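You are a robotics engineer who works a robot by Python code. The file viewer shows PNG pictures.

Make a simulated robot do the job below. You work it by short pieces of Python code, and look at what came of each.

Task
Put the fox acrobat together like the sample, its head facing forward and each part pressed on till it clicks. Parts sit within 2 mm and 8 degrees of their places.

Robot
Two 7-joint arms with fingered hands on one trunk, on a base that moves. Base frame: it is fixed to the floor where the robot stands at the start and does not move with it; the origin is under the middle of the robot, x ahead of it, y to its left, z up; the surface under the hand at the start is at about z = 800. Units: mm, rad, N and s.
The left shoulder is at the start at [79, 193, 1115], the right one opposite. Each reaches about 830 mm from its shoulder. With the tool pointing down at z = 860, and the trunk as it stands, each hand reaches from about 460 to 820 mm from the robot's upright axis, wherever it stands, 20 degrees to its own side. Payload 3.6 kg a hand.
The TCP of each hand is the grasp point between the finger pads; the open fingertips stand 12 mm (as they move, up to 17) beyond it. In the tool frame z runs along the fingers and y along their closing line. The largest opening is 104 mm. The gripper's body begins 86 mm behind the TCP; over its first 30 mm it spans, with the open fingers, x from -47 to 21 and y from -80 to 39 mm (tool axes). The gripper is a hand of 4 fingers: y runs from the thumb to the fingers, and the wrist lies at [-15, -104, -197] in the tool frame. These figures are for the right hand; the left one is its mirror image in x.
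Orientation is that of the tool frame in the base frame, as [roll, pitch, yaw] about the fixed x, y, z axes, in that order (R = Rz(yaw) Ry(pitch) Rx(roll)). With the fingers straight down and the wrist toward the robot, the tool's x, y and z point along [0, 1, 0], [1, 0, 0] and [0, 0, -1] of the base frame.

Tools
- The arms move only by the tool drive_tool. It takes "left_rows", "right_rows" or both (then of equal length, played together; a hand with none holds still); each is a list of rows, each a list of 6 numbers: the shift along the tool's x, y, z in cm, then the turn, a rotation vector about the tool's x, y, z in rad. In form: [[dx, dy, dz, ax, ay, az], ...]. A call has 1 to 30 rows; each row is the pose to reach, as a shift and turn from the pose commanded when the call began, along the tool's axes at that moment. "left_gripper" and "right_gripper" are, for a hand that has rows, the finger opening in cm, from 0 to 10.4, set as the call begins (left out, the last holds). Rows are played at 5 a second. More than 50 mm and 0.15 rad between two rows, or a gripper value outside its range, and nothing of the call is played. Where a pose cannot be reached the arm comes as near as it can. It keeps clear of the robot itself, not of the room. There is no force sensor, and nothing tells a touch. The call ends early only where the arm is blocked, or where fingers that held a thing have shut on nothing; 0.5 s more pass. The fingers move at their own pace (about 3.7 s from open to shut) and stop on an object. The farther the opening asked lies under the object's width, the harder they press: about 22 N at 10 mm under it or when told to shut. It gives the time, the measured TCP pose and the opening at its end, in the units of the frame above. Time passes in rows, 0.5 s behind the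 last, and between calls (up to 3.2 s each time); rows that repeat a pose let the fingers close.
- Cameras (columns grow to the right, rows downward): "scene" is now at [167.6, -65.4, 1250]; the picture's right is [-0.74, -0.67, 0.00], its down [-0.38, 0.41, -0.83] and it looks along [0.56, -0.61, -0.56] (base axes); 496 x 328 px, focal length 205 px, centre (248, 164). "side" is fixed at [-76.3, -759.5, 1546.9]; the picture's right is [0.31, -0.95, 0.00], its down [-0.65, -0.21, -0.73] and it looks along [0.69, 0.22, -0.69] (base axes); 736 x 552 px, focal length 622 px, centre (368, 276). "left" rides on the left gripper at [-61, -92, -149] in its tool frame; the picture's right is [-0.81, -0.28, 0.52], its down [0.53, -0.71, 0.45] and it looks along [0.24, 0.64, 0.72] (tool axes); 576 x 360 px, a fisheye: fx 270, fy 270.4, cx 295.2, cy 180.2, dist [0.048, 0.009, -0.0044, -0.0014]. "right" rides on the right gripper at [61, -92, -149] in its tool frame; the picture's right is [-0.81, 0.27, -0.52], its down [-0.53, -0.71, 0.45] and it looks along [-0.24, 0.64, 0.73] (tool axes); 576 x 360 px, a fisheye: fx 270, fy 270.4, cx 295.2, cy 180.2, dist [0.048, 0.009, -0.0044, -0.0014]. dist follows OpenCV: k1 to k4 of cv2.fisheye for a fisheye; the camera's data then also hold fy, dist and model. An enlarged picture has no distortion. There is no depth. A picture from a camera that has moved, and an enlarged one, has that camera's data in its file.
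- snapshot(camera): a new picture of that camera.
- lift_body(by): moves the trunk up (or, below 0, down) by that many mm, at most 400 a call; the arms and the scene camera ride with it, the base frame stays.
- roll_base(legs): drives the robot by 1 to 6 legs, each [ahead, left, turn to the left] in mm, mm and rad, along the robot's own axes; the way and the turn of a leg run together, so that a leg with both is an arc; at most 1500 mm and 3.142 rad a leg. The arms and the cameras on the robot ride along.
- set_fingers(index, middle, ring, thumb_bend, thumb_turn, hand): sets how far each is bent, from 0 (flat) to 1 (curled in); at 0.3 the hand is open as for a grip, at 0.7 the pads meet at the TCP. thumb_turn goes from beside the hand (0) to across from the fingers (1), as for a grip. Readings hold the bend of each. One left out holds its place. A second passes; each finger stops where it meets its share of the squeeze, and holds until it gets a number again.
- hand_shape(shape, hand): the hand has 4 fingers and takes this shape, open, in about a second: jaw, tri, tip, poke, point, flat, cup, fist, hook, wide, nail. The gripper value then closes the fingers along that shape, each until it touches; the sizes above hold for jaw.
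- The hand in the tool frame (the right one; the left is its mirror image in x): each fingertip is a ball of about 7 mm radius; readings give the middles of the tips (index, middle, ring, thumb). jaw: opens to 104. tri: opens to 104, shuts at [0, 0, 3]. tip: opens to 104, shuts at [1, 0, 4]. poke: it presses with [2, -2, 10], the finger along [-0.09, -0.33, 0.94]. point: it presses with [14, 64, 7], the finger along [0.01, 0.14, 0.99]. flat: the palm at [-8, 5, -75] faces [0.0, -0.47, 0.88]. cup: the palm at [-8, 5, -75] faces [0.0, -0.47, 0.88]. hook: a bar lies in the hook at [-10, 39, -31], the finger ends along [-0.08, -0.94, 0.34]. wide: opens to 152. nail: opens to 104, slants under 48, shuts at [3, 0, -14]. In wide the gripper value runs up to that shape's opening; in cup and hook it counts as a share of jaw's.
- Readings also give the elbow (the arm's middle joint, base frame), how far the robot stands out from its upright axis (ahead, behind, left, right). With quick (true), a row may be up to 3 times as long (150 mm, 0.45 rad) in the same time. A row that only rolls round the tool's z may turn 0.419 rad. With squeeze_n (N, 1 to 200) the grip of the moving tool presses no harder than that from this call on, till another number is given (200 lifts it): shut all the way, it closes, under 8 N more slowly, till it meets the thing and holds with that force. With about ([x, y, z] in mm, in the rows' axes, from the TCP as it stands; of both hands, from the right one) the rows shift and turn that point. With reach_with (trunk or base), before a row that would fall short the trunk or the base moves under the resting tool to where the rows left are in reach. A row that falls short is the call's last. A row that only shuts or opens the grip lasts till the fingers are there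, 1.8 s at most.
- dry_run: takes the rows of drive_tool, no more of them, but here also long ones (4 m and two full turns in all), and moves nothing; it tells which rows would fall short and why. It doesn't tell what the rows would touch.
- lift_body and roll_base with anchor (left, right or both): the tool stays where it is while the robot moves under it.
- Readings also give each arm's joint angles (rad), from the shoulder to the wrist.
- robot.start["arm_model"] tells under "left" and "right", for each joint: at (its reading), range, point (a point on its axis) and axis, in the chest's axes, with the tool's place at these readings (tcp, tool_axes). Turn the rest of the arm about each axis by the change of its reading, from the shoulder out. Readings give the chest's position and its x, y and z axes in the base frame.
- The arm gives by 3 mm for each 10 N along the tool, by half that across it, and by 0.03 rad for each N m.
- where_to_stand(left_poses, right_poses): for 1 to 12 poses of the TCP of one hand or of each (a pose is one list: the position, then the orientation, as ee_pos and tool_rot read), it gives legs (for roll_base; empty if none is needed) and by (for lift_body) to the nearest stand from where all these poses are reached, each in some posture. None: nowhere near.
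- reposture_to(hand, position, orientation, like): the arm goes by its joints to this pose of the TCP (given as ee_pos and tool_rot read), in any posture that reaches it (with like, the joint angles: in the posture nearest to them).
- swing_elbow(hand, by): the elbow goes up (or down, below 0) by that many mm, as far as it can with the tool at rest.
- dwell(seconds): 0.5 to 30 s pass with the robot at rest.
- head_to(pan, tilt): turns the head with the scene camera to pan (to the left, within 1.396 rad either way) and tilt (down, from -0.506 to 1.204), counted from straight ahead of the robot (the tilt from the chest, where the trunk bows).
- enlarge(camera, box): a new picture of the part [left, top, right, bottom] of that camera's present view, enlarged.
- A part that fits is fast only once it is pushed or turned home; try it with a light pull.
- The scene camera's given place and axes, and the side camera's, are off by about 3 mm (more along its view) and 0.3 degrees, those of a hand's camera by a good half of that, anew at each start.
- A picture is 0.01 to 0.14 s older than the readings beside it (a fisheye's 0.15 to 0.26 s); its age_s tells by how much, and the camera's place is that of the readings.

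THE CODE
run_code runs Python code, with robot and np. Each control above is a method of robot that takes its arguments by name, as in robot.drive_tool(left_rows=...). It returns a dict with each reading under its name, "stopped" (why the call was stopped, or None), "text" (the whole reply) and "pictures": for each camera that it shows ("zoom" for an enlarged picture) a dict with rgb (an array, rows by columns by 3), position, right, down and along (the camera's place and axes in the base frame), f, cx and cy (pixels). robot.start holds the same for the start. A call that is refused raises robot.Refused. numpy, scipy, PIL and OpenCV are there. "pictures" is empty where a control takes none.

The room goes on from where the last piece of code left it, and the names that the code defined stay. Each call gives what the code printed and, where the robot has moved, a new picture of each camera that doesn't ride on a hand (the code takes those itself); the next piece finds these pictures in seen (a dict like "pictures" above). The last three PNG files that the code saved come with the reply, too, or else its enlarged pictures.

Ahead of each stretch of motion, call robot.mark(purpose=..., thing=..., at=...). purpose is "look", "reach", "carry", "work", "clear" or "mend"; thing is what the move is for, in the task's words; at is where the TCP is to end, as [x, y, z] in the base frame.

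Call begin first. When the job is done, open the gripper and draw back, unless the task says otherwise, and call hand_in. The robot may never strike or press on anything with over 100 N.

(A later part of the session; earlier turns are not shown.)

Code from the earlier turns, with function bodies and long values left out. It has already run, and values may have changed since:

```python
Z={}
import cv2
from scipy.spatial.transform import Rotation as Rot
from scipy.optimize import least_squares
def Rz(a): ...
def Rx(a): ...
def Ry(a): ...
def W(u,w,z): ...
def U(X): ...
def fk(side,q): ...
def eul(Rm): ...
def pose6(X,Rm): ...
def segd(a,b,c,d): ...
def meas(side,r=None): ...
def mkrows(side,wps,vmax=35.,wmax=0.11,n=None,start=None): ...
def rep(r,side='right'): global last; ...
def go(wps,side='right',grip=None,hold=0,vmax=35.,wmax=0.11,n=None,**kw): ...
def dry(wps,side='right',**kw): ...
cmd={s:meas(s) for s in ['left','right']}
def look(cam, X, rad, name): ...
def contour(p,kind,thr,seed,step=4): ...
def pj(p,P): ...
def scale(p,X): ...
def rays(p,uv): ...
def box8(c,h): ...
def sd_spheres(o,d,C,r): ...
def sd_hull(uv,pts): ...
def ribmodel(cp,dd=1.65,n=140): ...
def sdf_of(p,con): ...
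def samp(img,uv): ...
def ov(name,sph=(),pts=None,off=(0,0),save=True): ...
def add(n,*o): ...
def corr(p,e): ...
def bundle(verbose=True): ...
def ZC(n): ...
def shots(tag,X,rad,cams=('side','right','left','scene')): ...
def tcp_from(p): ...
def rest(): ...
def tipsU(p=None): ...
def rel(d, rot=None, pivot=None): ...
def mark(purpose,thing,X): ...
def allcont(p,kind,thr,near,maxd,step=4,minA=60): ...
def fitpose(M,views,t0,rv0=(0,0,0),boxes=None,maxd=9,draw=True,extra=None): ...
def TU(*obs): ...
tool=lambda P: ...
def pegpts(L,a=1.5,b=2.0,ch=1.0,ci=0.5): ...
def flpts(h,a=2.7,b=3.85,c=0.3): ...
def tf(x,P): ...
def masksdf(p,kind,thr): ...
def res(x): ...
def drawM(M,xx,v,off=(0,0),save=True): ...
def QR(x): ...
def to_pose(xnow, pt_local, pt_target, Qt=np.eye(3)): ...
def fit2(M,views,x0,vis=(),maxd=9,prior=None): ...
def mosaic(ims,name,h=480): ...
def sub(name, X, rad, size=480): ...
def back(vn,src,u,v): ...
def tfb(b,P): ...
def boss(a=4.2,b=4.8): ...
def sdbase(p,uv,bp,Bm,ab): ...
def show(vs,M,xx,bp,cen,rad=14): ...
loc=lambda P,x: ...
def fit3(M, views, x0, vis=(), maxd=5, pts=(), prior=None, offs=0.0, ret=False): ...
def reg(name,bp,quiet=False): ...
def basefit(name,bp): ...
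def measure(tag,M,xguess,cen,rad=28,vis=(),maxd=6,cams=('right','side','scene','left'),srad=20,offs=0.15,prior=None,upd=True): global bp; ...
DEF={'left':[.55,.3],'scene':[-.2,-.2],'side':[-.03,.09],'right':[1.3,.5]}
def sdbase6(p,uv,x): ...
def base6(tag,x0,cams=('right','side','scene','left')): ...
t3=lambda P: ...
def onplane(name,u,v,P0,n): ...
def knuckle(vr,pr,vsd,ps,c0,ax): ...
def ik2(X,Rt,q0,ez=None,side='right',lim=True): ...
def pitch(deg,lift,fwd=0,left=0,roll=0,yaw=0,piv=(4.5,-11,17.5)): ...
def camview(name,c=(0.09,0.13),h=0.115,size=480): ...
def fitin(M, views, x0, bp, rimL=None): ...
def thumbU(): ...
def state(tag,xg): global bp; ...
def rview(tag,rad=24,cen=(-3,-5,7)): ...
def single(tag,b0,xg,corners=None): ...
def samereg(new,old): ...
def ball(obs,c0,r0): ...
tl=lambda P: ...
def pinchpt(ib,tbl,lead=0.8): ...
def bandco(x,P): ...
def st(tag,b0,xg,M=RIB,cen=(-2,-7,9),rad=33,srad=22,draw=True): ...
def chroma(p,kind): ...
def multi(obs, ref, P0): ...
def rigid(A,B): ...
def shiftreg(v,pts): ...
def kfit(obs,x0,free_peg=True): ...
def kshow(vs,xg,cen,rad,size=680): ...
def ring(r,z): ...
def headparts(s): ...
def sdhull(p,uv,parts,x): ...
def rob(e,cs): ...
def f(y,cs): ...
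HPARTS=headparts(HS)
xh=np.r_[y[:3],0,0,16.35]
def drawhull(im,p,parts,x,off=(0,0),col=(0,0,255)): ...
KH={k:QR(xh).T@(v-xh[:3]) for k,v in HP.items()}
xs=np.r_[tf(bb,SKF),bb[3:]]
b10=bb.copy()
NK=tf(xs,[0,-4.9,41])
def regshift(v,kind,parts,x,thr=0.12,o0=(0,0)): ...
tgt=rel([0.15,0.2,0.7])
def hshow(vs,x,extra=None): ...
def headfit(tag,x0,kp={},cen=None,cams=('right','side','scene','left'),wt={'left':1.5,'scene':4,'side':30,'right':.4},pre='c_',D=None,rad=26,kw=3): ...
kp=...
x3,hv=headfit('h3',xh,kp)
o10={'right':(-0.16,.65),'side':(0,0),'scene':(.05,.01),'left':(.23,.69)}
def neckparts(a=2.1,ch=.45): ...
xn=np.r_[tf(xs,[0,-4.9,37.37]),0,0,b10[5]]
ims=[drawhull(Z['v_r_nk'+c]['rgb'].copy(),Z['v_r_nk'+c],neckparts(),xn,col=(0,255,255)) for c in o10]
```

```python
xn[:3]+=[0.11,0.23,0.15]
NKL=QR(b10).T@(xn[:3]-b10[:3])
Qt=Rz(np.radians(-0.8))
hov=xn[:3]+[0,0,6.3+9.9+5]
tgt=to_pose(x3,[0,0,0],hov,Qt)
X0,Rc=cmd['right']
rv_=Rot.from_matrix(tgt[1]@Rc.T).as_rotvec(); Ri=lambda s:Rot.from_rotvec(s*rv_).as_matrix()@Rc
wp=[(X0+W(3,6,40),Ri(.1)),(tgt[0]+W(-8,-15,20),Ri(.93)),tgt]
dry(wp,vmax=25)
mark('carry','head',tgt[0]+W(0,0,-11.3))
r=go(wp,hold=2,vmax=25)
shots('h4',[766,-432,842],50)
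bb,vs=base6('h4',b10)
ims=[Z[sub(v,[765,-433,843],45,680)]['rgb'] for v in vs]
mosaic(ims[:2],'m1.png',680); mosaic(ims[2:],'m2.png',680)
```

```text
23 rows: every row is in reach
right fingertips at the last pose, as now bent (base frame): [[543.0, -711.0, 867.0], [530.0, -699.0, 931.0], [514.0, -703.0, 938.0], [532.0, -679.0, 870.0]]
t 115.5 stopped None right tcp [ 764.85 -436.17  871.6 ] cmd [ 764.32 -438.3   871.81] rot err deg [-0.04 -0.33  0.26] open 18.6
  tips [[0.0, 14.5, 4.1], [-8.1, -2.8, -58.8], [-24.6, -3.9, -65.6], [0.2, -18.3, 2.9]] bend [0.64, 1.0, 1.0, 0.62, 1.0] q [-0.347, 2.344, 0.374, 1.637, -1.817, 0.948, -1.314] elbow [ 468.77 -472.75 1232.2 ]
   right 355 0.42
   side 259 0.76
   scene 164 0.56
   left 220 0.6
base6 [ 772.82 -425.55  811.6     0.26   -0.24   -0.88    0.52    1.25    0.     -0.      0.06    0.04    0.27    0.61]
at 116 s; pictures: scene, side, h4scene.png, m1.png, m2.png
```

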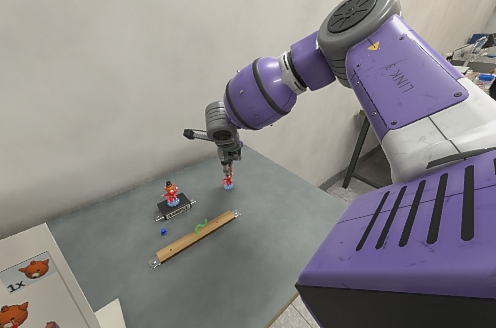

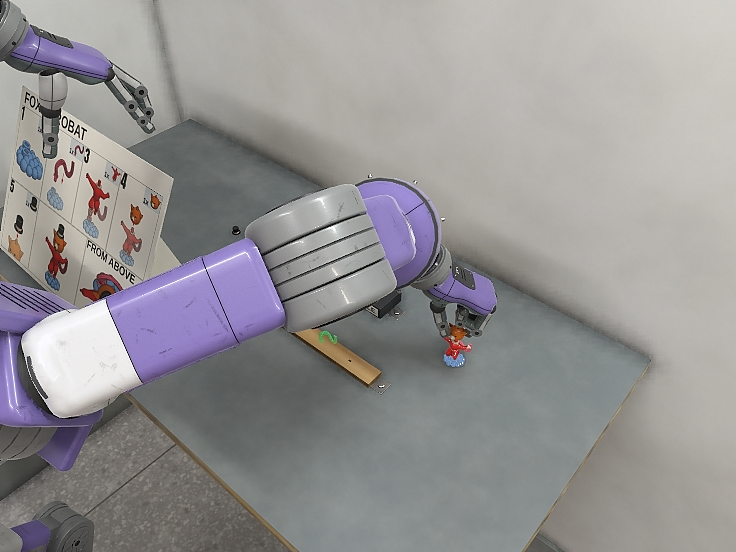

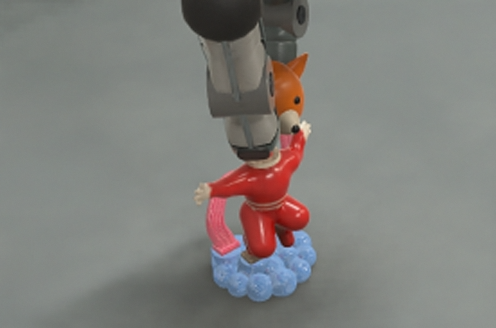

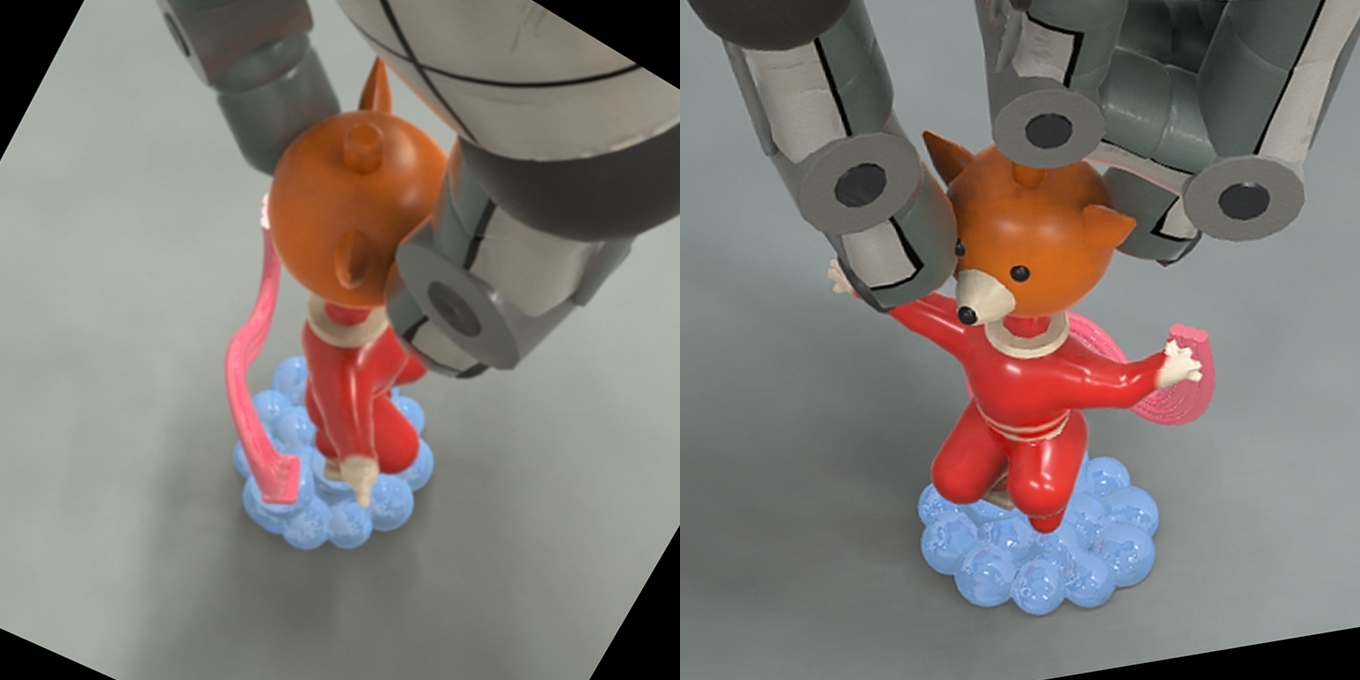

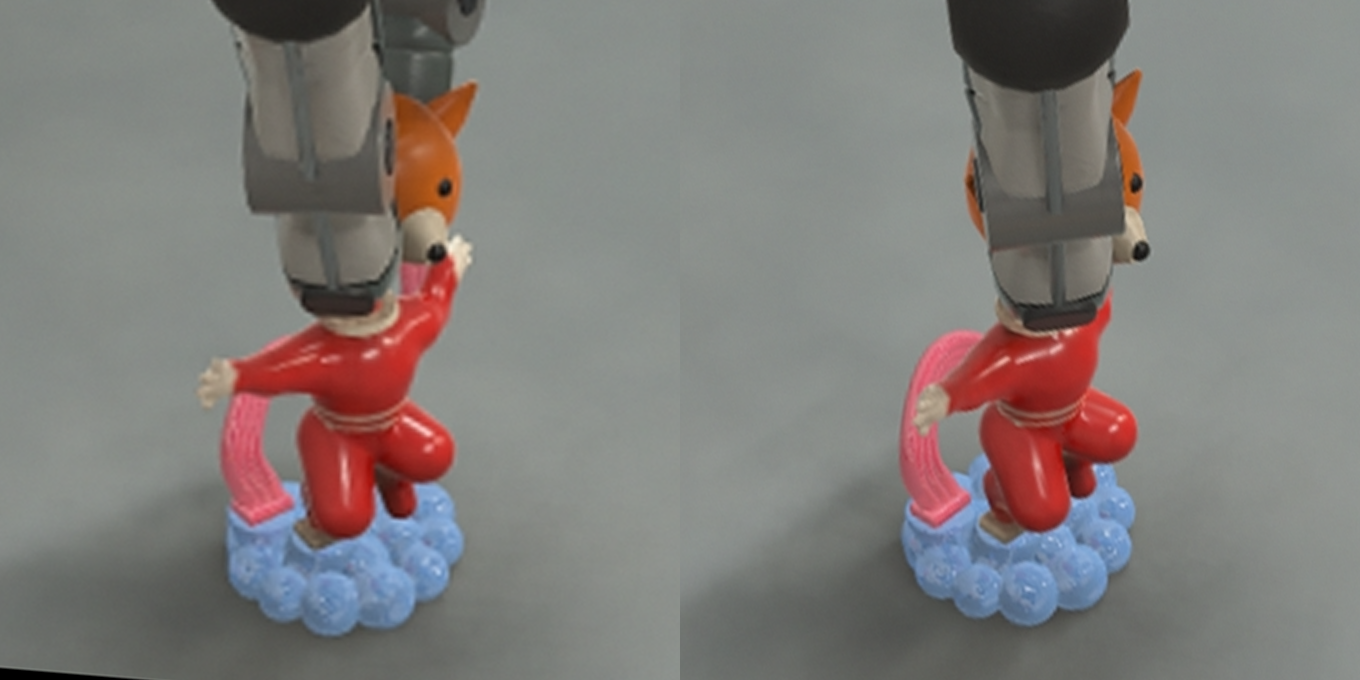

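```python
cen=np.array([763.7,-434.8,864])
shots('h5',cen,30)
o4={'right':(.52,1.25),'side':(0,0),'scene':(.06,.04),'left':(.27,.61)}
def regd(tag,o,X):
    for c in o:
        p=dict(Z['c_'+tag+c]); oo=(np.array(DEF[c])+o[c])*scale(p,X); p['cx']-=oo[0]; p['cy']-=oo[1]; Z['r_'+tag+c]=p
regd('h5',o4,cen)
NP=[np.vstack([ring(2.68,0),ring(2.68,5.6),ring(2.2,6.3)]),np.vstack([ring(5.15,0),ring(5.45,-1.1)])]
xe=np.r_[hov,0,0,-0.8]
ims=[]
for c in o4:
    n=sub('r_h5'+c,cen,22,680); im=drawhull(Z[n]['rgb'].copy(),Z[n],NP,xn,col=(0,255,255)); ims.append(im)
mosaic(ims[:2],'m1.png',680); mosaic(ims[2:],'m2.png',680)
```

```text
at 116 s; pictures: h5scene.png, m1.png, m2.png
```

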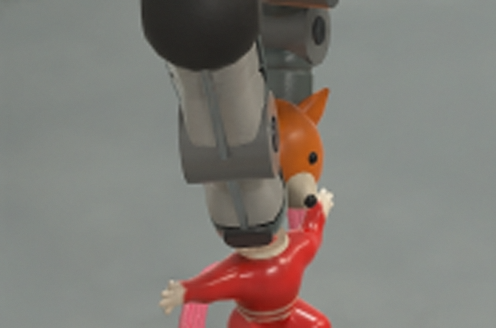

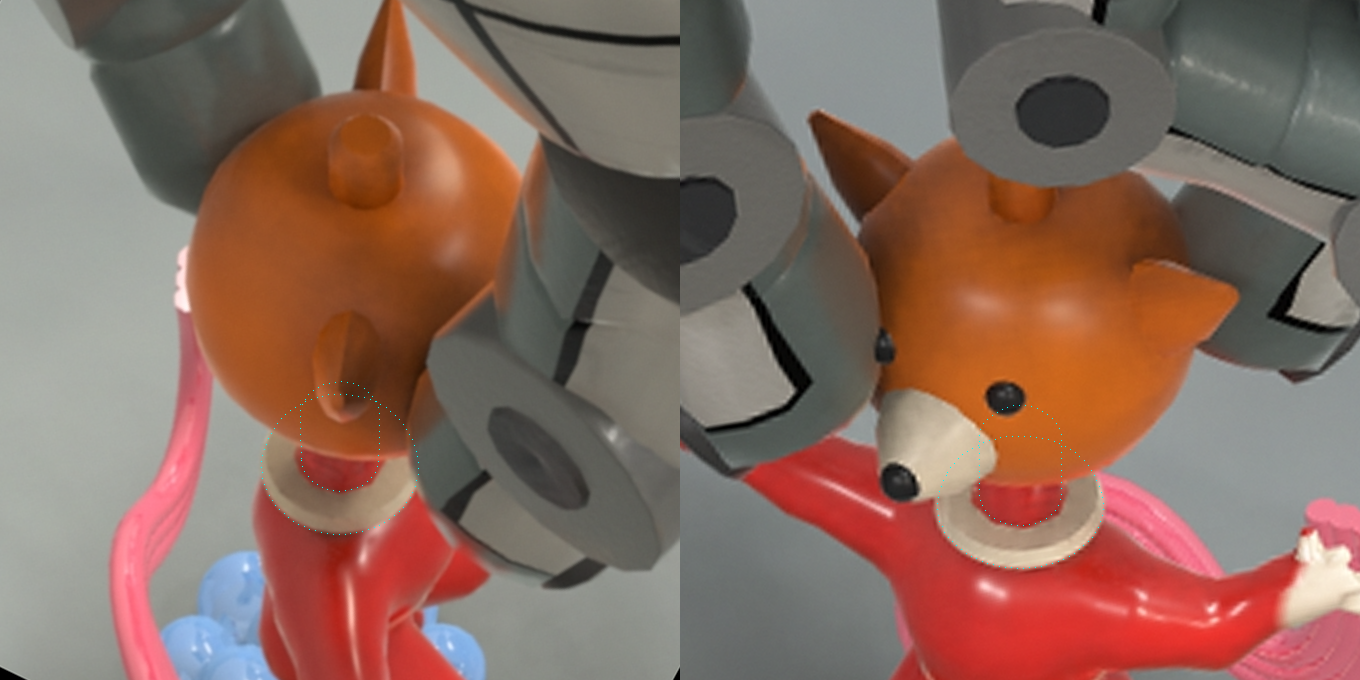

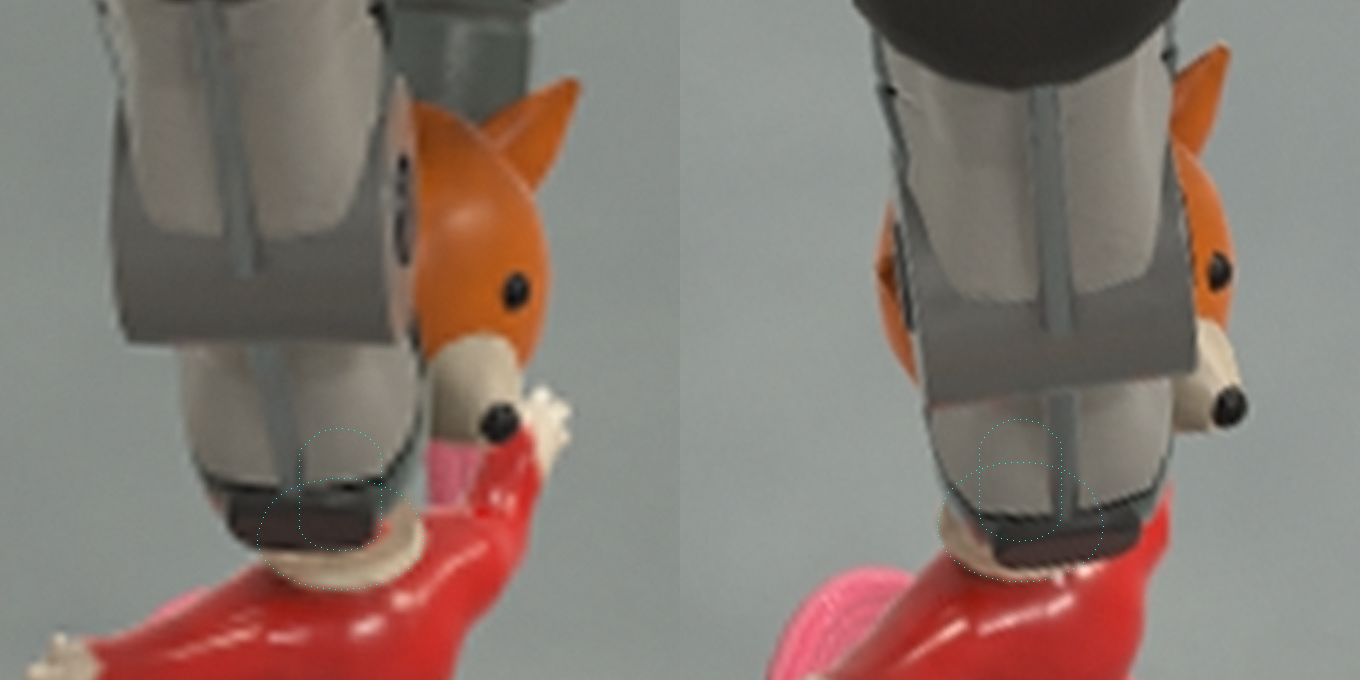

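```python
D0={c:(0,0) for c in o4}; WT={'right':15,'side':30,'scene':6,'left':6}
kp={'right':dict(peg=(367,135),earR=(341,410)),'side':dict(earR=(135,116),earL=(553,295),eL=(326,398),nose=(220,482)),
'scene':dict(earL=(576,83),eL=(515,290),nose=(498,424)),'left':dict(earL=(544,49),eL=(536,271),nose=(548,407))}
x5,hv=headfit('h5',xe+[-1.8,-1.2,0,0,0,0],kp,cen=cen,rad=22,pre='r_',D=D0,wt=WT)
print('socket mouth - neck top',tf(x5,[0,0,-9.9])-xn[:3]-[0,0,6.3])
hshow(hv,x5)
```

```text
right 734 0.22
      {'peg': [0.16, 0.28], 'earR': [0.02, -0.14]}
   side 725 0.23
      {'earR': [-0.07, 0.03], 'earL': [0.12, -0.07], 'eL': [0.06, -0.14], 'nose': [0.05, -0.11]}
   scene 477 0.3
      {'earL': [-0.06, 0.01], 'eL': [-0.13, -0.04], 'nose': [0.06, -0.16]}
   left 442 0.32
      {'earL': [-0.01, 0.2], 'eL': [-0.08, 0.11], 'nose': [-0.04, 0.04]}
head [ 761.84 -436.    869.74   -0.16    0.77   -1.51] [ 0.02 -0.    0.   -0.    0.03 -0.03 -0.07  0.14] axis [0.01 0.   1.  ]
socket mouth - neck top [-1.99 -1.2   4.61]
at 116 s; pictures: m1.png, m2.png
```

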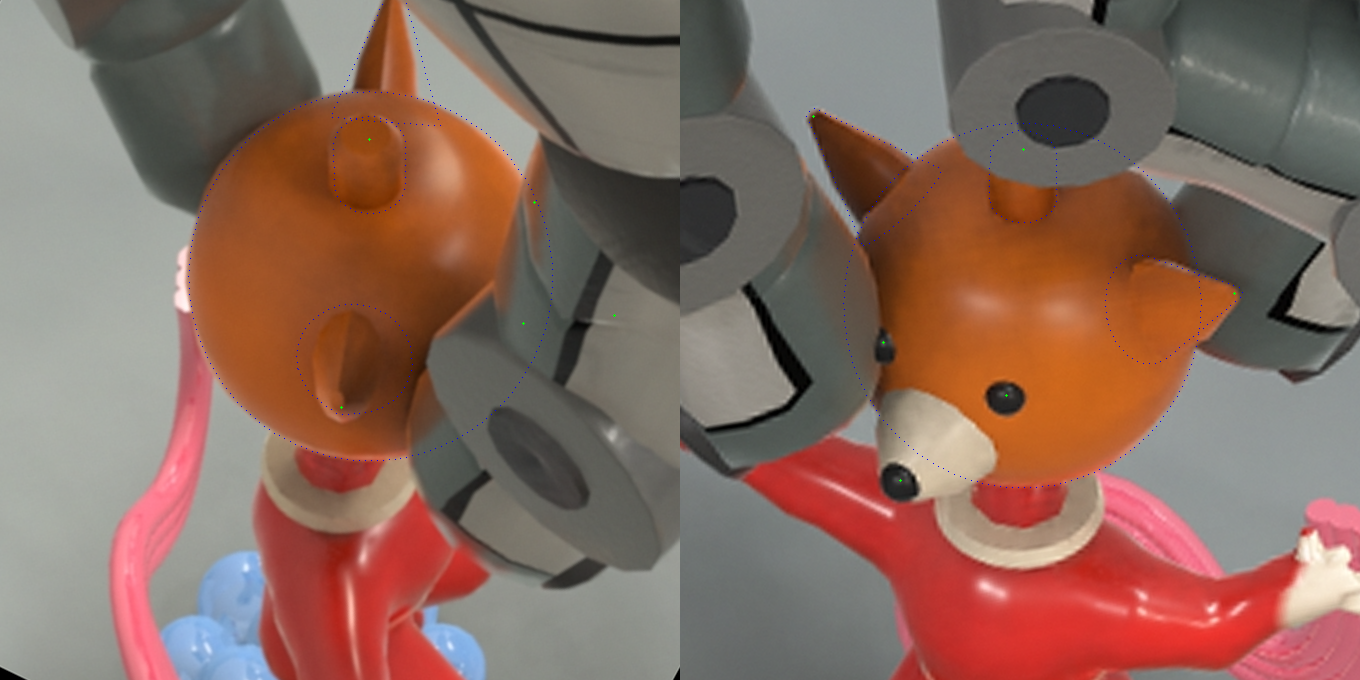

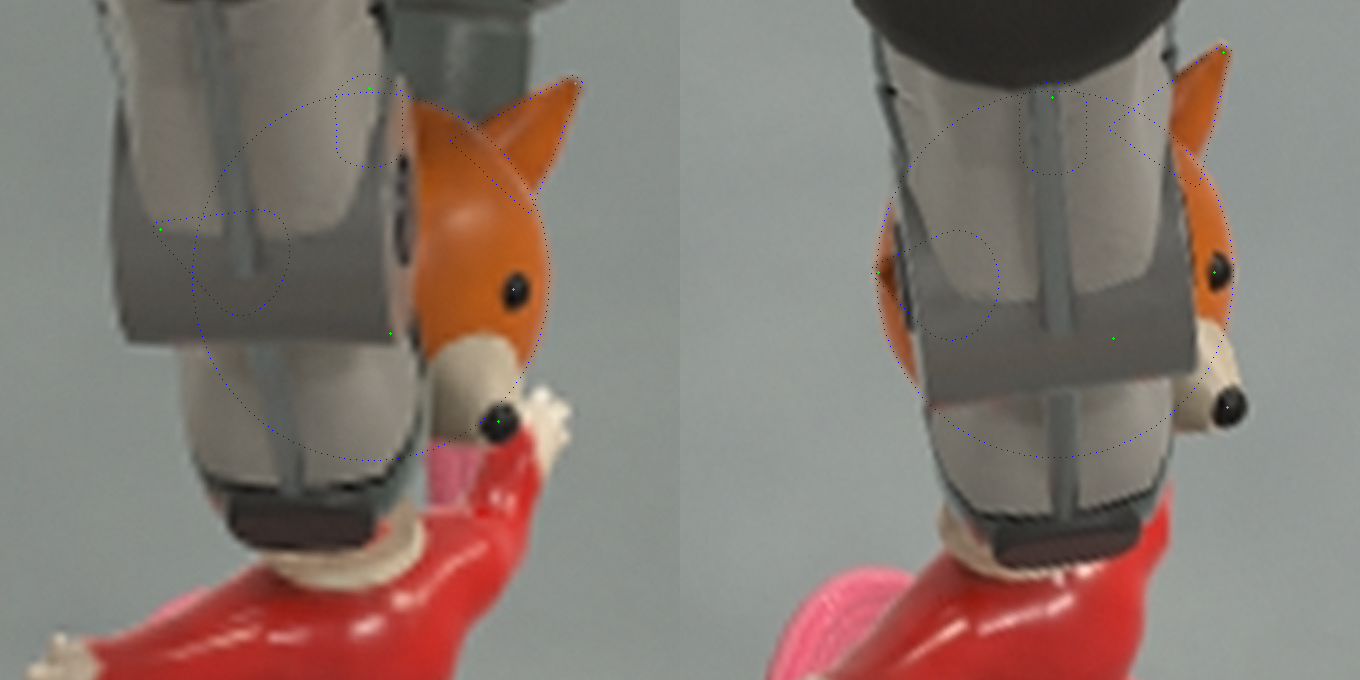

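```python
tgt=to_pose(x5,[0,0,-9.9],xn[:3]+[0,0,6.3+1.3],Rz(np.radians(-0.8))@Ry(np.radians(0.2)))
mark('carry','head',tgt[0]+W(0,0,-7.6))
r=go([tgt],hold=2,n=3)
xe=np.r_[xn[:3]+[0,0,6.3+1.3+9.9],0,0.2,-0.8]
cen=np.array([763.7,-434.8,862])
shots('h6b',[766,-432,835],48); bb,vs=base6('h6b',b10)
shots('h6',cen,30)
def oget(tag,X): return {c:np.array([Z['c_'+tag+c]['cx']-Z['r_'+tag+c]['cx'],Z['c_'+tag+c]['cy']-Z['r_'+tag+c]['cy']])/scale(Z['c_'+tag+c],X)-DEF[c] for c in o4}
regd('h6',oget('h6b',b10[:3]),cen)
ims=[]
for c in o4:
    n=sub('r_h6'+c,cen,22,680); im=drawhull(Z[n]['rgb'].copy(),Z[n],NP,xn,col=(0,255,255)); im=drawhull(im,Z[n],HPARTS,xe)
    for q in pj(Z[n],tf(xe,np.array(list(KH.values())))): cv2.circle(im,tuple(q.astype(int)),1,(0,255,0),-1)
    ims.append(im)
mosaic(ims[:2],'m1.png',680); mosaic(ims[2:],'m2.png',680)
```

```text
t 116.6 stopped None right tcp [ 766.44 -435.83  867.2 ] cmd [ 766.18 -437.09  868.54] rot err deg [ 0.12 -0.01 -0.06] open 17.9
  tips [[0.0, 14.5, 4.1], [-8.1, -2.8, -58.8], [-24.6, -3.9, -65.6], [-1.4, -16.6, 3.0]] bend [0.63, 1.0, 1.0, 0.62, 1.0] q [-0.36, 2.342, 0.377, 1.63, -1.826, 0.93, -1.311] elbow [ 468.54 -470.36 1230.4 ]
   right 383 0.43
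   side 269 0.76
   scene 163 0.58
   left 219 0.58
base6 [ 772.76 -425.54  811.63    0.15   -0.28   -0.79   -1.17    0.38    0.     -0.      0.04    0.      0.25    0.68]
at 117 s; pictures: scene, side, h6scene.png, m1.png, m2.png
```

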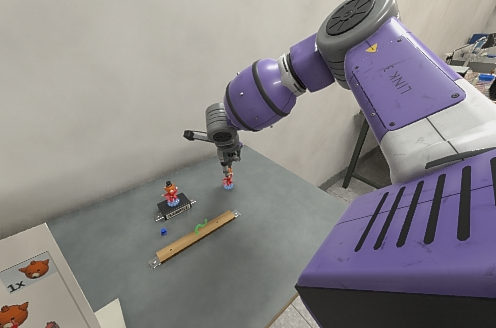

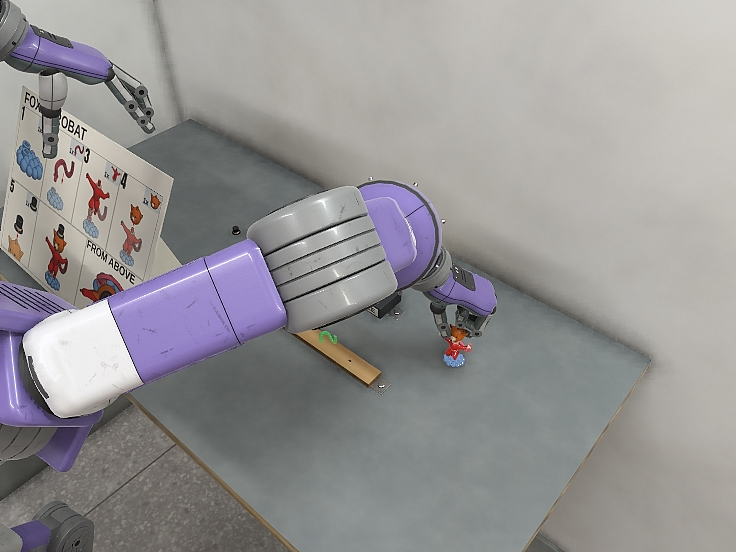

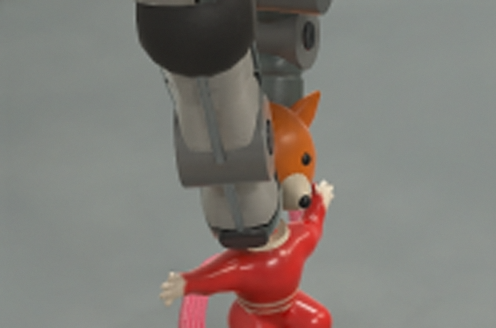

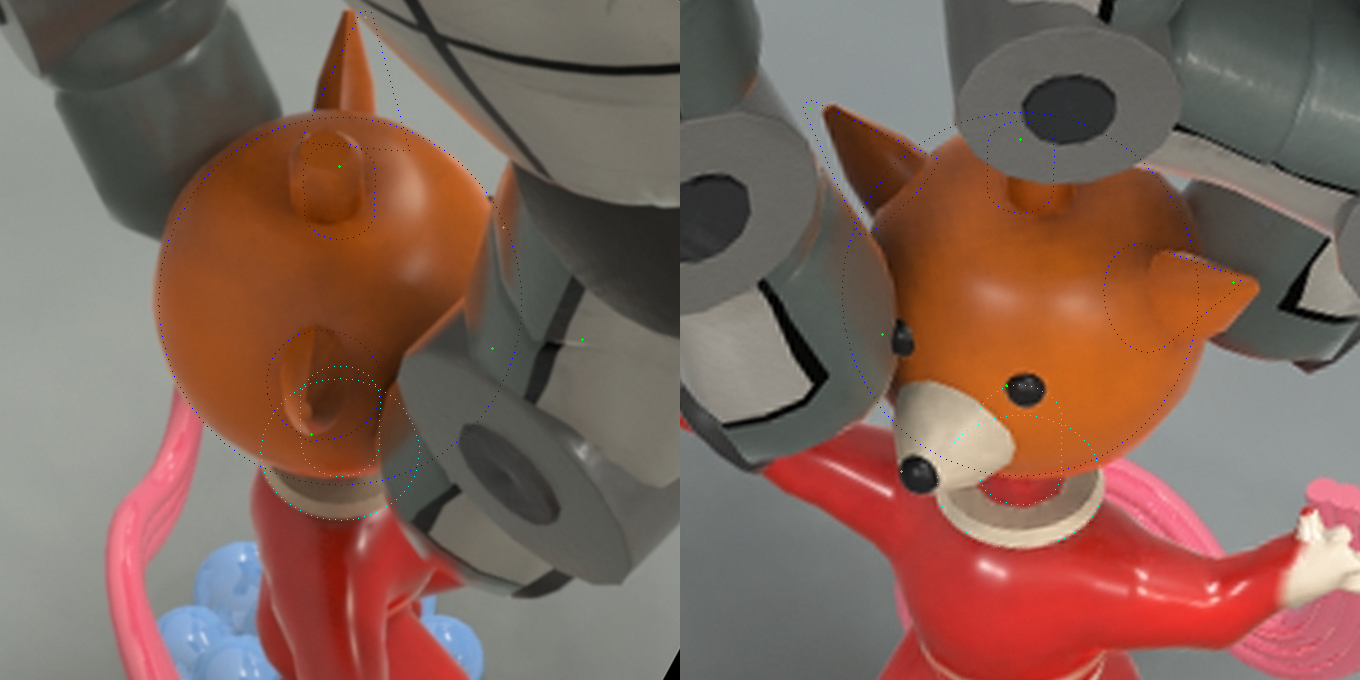

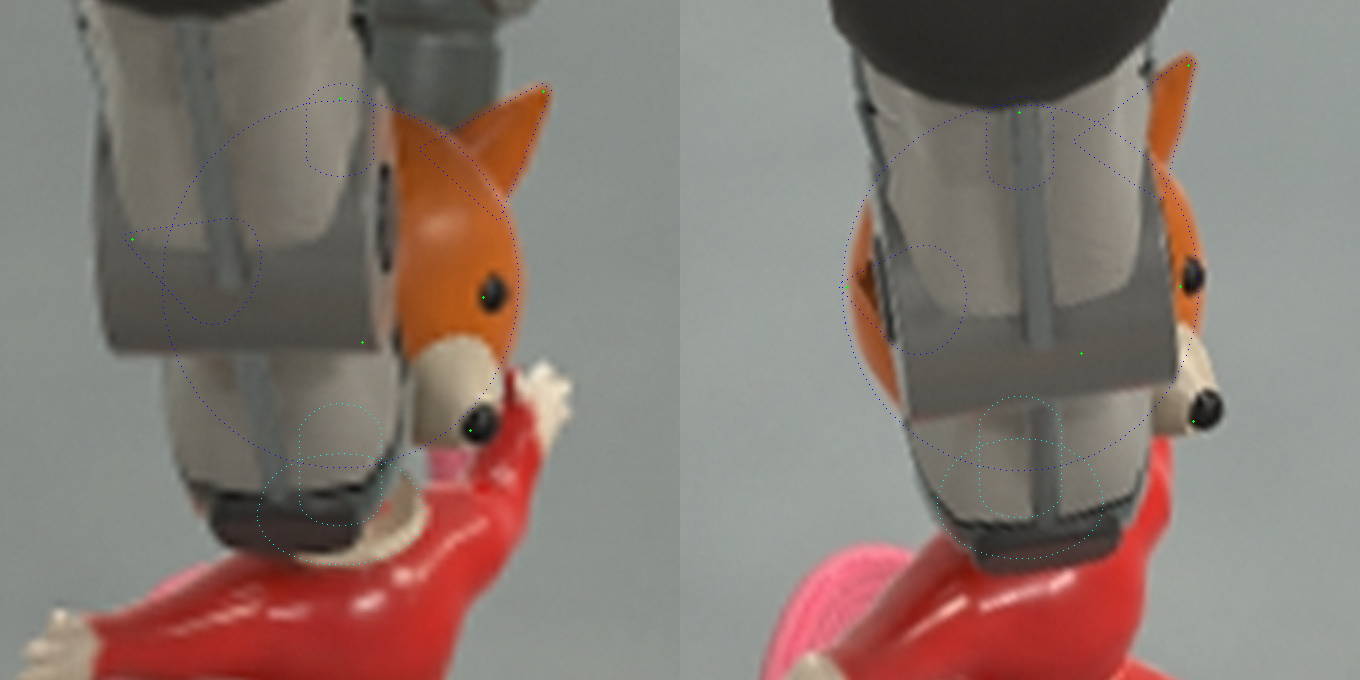

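```python
kp={'right':dict(peg=(327,150),earR=(305,424),earL=(350,15)),'side':dict(earR=(150,110),earL=(573,288),eL=(346,390),nose=(239,473)),
'scene':dict(earL=(547,90),eL=(491,293),nose=(480,424)),'left':dict(earL=(511,59),eL=(509,275),nose=(526,410))}
x6,hv=headfit('h6',xe+[0.7,-1,-.3,0,0,0],kp,cen=cen,rad=22,pre='r_',D=D0,wt=WT)
print('socket mouth - neck top',tf(x6,[0,0,-9.9])-xn[:3]-[0,0,6.3])
hshow(hv,x6)
# head in the hand camera's own axes, to see whether it creeps in the fingers
for t,x in (('h3',x3),('h5',x5),('h6',x6)):
    p=Z['c_'+t+'right']; h=Z['h_'+t+'right']; uv=pj(h,x[:3]); q=dict(h); q['cx']=q['cy']=340
    o,d=rays(q,[uv]); P=o+d[0]*np.linalg.norm(x[:3]-o)
    X,Rm=tcp_from(Z[t+'right']) if False else (None,None)
    print(t,P-x[:3])
```

```text
right 752 0.24
      {'peg': [-0.09, 0.3], 'earR': [0.04, -0.27], 'earL': [0.06, -0.11]}
   side 709 0.27
      {'earR': [-0.15, 0.04], 'earL': [0.11, -0.04], 'eL': [-0.01, -0.09], 'nose': [-0.04, 0.0]}
   scene 490 0.28
      {'earL': [-0.02, 0.05], 'eL': [0.01, -0.07], 'nose': [0.0, -0.13]}
   left 509 0.29
      {'earL': [-0.08, 0.14], 'eL': [-0.07, 0.09], 'nose': [-0.12, -0.04]}
head [ 764.05 -435.61  865.91    1.5     2.39    0.34] [ 0.   -0.01 -0.    0.    0.08 -0.03 -0.15  0.09] axis [ 0.04 -0.03  1.  ]
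socket mouth - neck top [-0.05 -0.53  0.8 ]
h3 [ 0.81 -0.48  0.55]
h5 [ 0.02  0.   -0.  ]
h6 [ 0.    0.01 -0.01]
at 117 s; pictures: m1.png, m2.png
```

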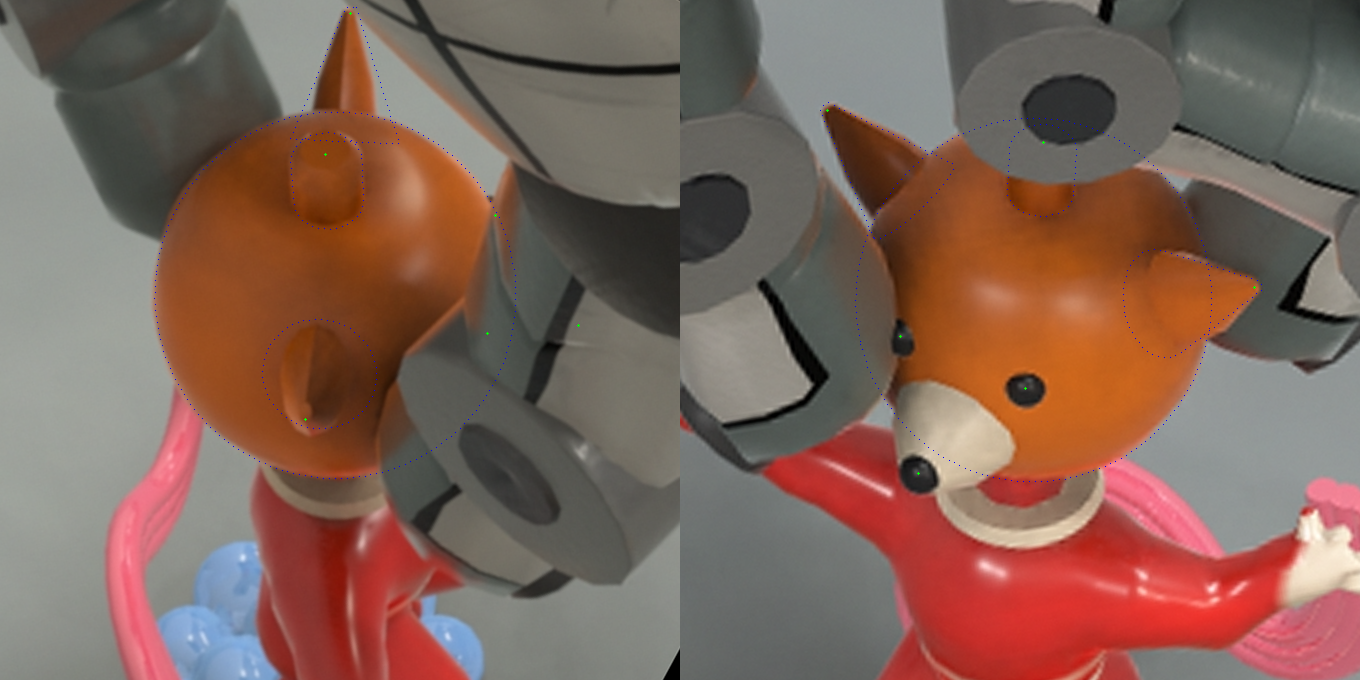

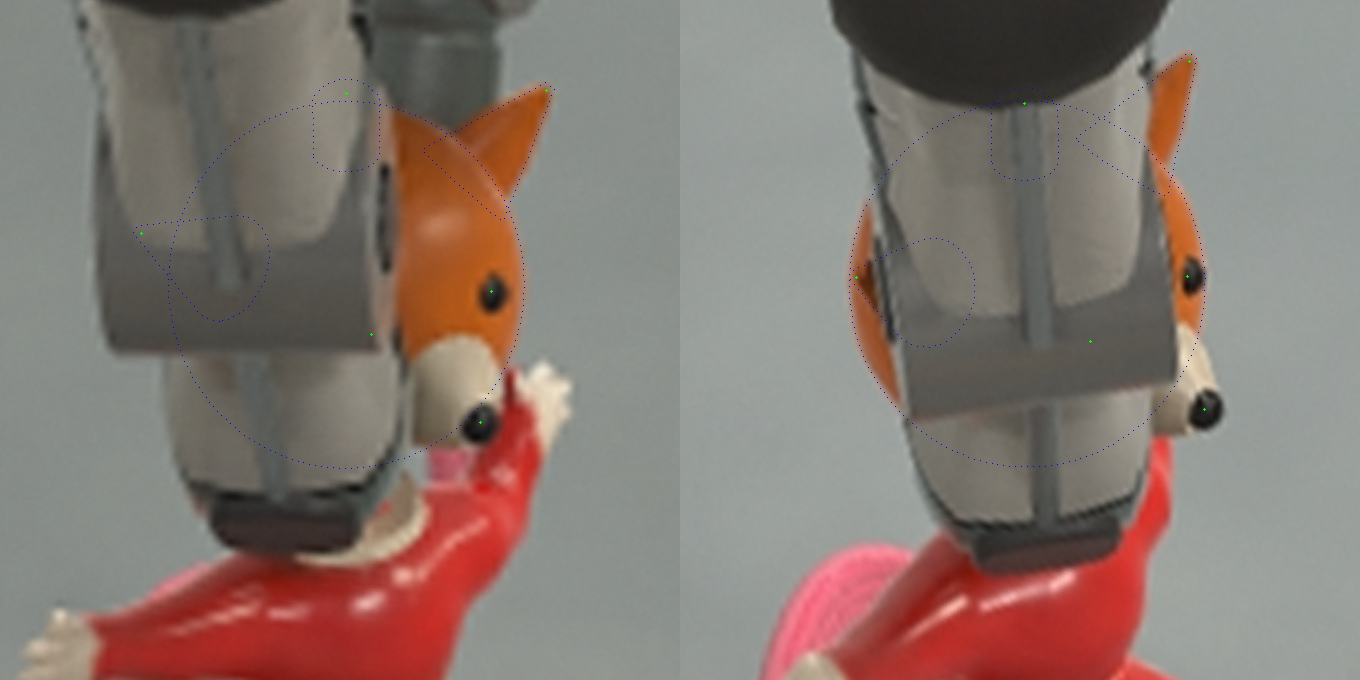

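```python
Qt=Rot.from_rotvec(np.radians([0.2,0.5,-0.8])).as_matrix()
w1=to_pose(x6,[0,0,-9.9],xn[:3]+[0,0,6.3+0.6],Qt); w2=(w1[0]+W(0,0,-4.8),w1[1])
X0,Rc=cmd['right']
row=lambda w:[float(v) for v in np.r_[Rc.T@(w[0]-X0)/10,Rot.from_matrix(Rc.T@w[1]).as_rotvec()]]
rows=[row((w1[0]+W(0,0,dz),w1[1])) for dz in (0,-0.5,-1.6,-3.2,-4.4,-4.8,-4.8)]
mark('carry','head',w2[0]+W(0,0,-2))
r=robot.drive_tool(right_rows=rows); cmd['right']=w2; rep(r)
xe=np.r_[xn[:3]+[0,0,2.1+9.9],0,0,-0.8]
def hlook(tag,xe,cen):
    shots(tag+'b',[766,-432,835],48); bb,vs=base6(tag+'b',b10)
    shots(tag,cen,30); regd(tag,oget(tag+'b',b10[:3]),cen)
    ims=[]; xn_=np.r_[tf(bb,NKL),0,0,bb[5]]
    for c in o4:
        n=sub('r_'+tag+c,cen,22,680); im=drawhull(Z[n]['rgb'].copy(),Z[n],NP[1:],xn_,col=(0,255,255)); im=drawhull(im,Z[n],HPARTS,xe)
        for q in pj(Z[n],tf(xe,np.array(list(KH.values())))): cv2.circle(im,tuple(q.astype(int)),1,(0,255,0),-1)
        ims.append(im)
    mosaic(ims[:2],'m1.png',680); mosaic(ims[2:],'m2.png',680); return bb,xn_
cen=np.array([763.7,-434.8,859])
bb,xn7=hlook('h7',xe,cen); print(xn7)
```

```text
t 118.1 stopped None right tcp [ 766.31 -434.47  863.  ] cmd [ 765.79 -436.32  863.65] rot err deg [-0.15 -0.08  0.19] open 18.1
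  tips [[0.0, 14.5, 4.1], [-8.1, -2.8, -58.8], [-24.6, -3.9, -65.6], [0.3, -17.1, 2.6]] bend [0.63, 1.0, 1.0, 0.62, 1.0] q [-0.367, 2.358, 0.363, 1.663, -1.897, 0.939, -1.21] elbow [ 471.31 -470.51 1232.4 ]
   right 373 0.43
   side 269 0.75
   scene 161 0.58
   left 221 0.58
base6 [ 773.13 -425.37  811.57    0.11   -0.42   -0.9    -0.05    0.14    0.     -0.      0.06    0.01    0.07    0.67]
[ 764.03 -434.65  849.      0.      0.     -0.9 ]
at 118 s; pictures: scene, side, h7scene.png, m1.png, m2.png
```

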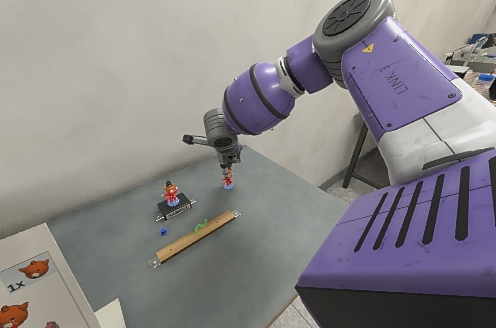

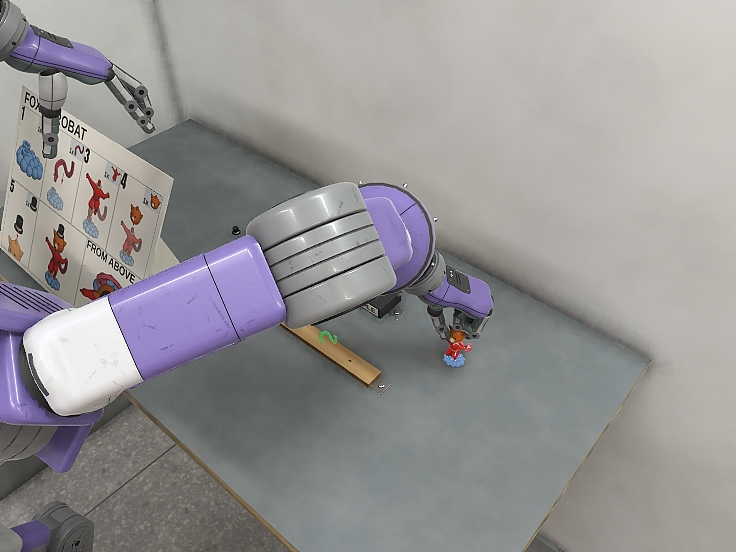

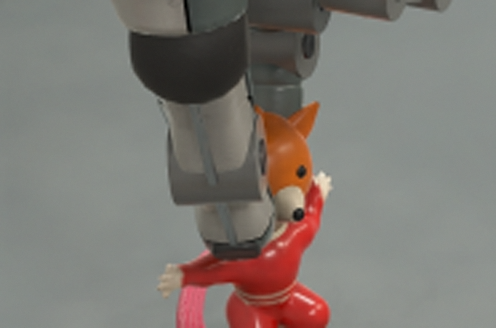

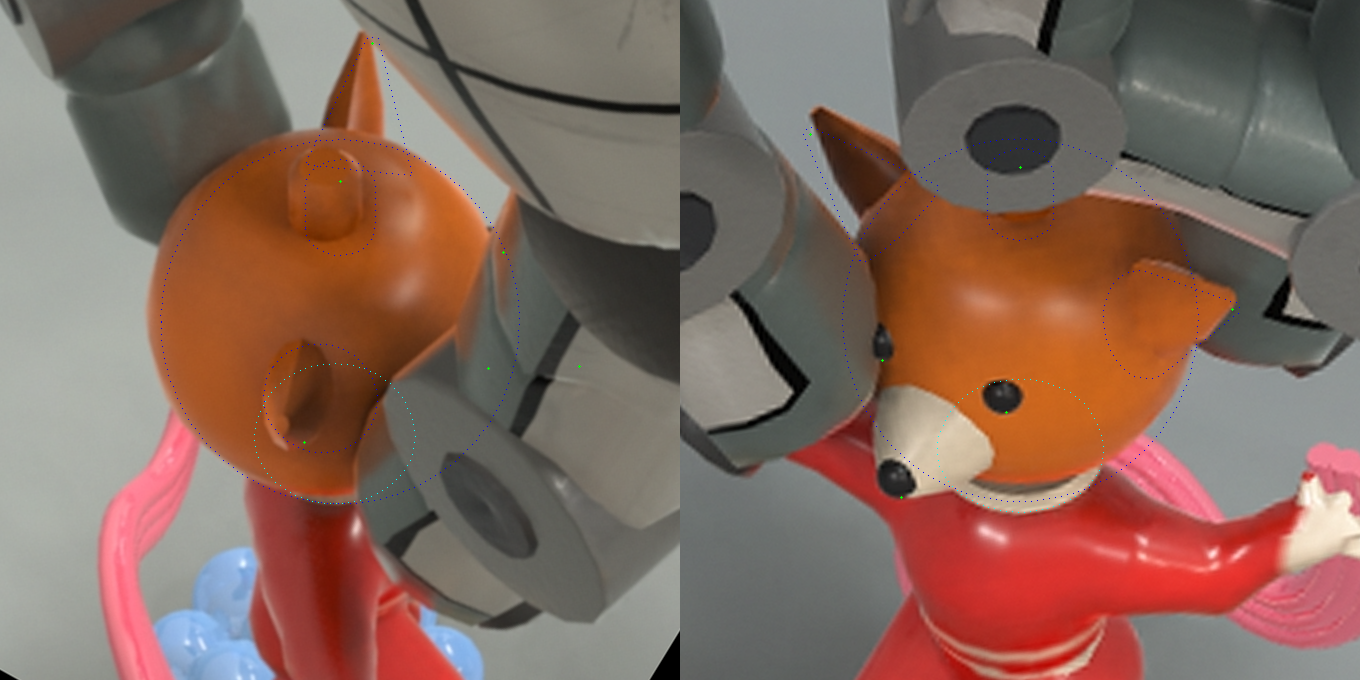

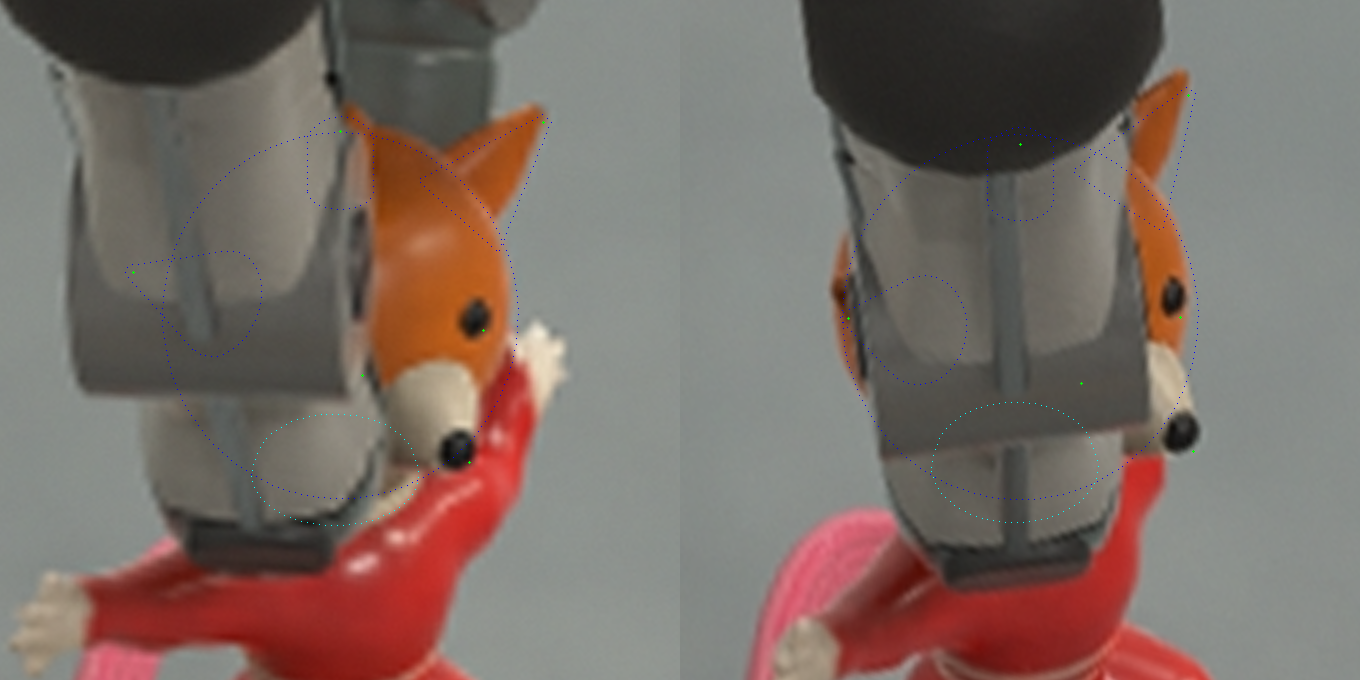

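```python
kp={'right':dict(peg=(325,165),earR=(284,438),earL=(363,36)),'side':dict(earR=(137,112),earL=(551,297),eL=(322,396),nose=(217,478)),
'scene':dict(earL=(541,108),eL=(474,318),nose=(456,450)),'left':dict(earL=(502,75),eL=(490,296),nose=(500,431))}
x7,hv=headfit('h7',xe+[0.7,.4,1,0,0,0],kp,cen=cen,rad=22,pre='r_',D=D0,wt=WT)
print('socket mouth - collar',tf(x7,[0,0,-9.9])-xn7[:3])
```

```text
right 654 0.26
      {'peg': [0.03, 0.45], 'earR': [0.0, -0.29], 'earL': [0.19, -0.06]}
   side 696 0.24
      {'earR': [0.02, 0.03], 'earL': [0.14, -0.14], 'eL': [0.22, -0.17], 'nose': [0.13, -0.12]}
   scene 505 0.28
      {'earL': [-0.16, 0.11], 'eL': [-0.06, -0.19], 'nose': [0.09, -0.2]}
   left 497 0.27
      {'earL': [0.01, 0.25], 'eL': [-0.03, 0.21], 'nose': [0.02, 0.2]}
head [ 764.34 -434.67  861.89    0.06    0.8    -2.23] [ 0.02  0.    0.01 -0.01 -0.   -0.05  0.02  0.24] axis [ 0.01 -0.    1.  ]
socket mouth - collar [ 0.17 -0.01  2.99]
at 118 s; pictures: none, as the robot has not moved
```

```python
m_un=U(rest()[0]); c_un=cmd['right']
tgt=rel([-0.5,-0.5,-7.0],[0,0,1.2],x7[:3])
mark('work','head',tgt[0])
r=go([tgt],hold=2,n=5,grip=0,squeeze_n=10)
print(U(rest()[0])-m_un)
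xe=np.r_[xn7[:3]+[0,0,9.9],0,0,-0.9]
cen=np.array([763.9,-434.6,857])
bb,xn8=hlook('h8',xe,cen); print(xn8)
```

```text
t 119.6 stopped None right tcp [ 767.34 -436.43  860.3 ] cmd [ 765.29 -436.77  856.65] rot err deg [-0.2  -0.36  0.42] open 17.4
  tips [[0.0, 14.5, 4.1], [-8.1, -2.8, -58.8], [-24.6, -3.9, -65.6], [0.3, -17.1, 2.6]] bend [0.63, 1.0, 1.0, 0.62, 1.0] q [-0.374, 2.351, 0.356, 1.667, -1.927, 0.92, -1.208] elbow [ 472.23 -468.83 1228.6 ]
[-0.03 -0.73 -4.06]
   right 366 0.43
   side 269 0.75
   scene 172 0.54
   left 221 0.57
base6 [ 773.63 -425.35  811.47    0.28   -0.28   -0.46   -0.78    0.04    0.     -0.      0.08    0.06    0.29    0.58]
[ 764.69 -434.81  848.9     0.      0.     -0.46]
at 120 s; pictures: scene, side, h8scene.png, m1.png, m2.png
```

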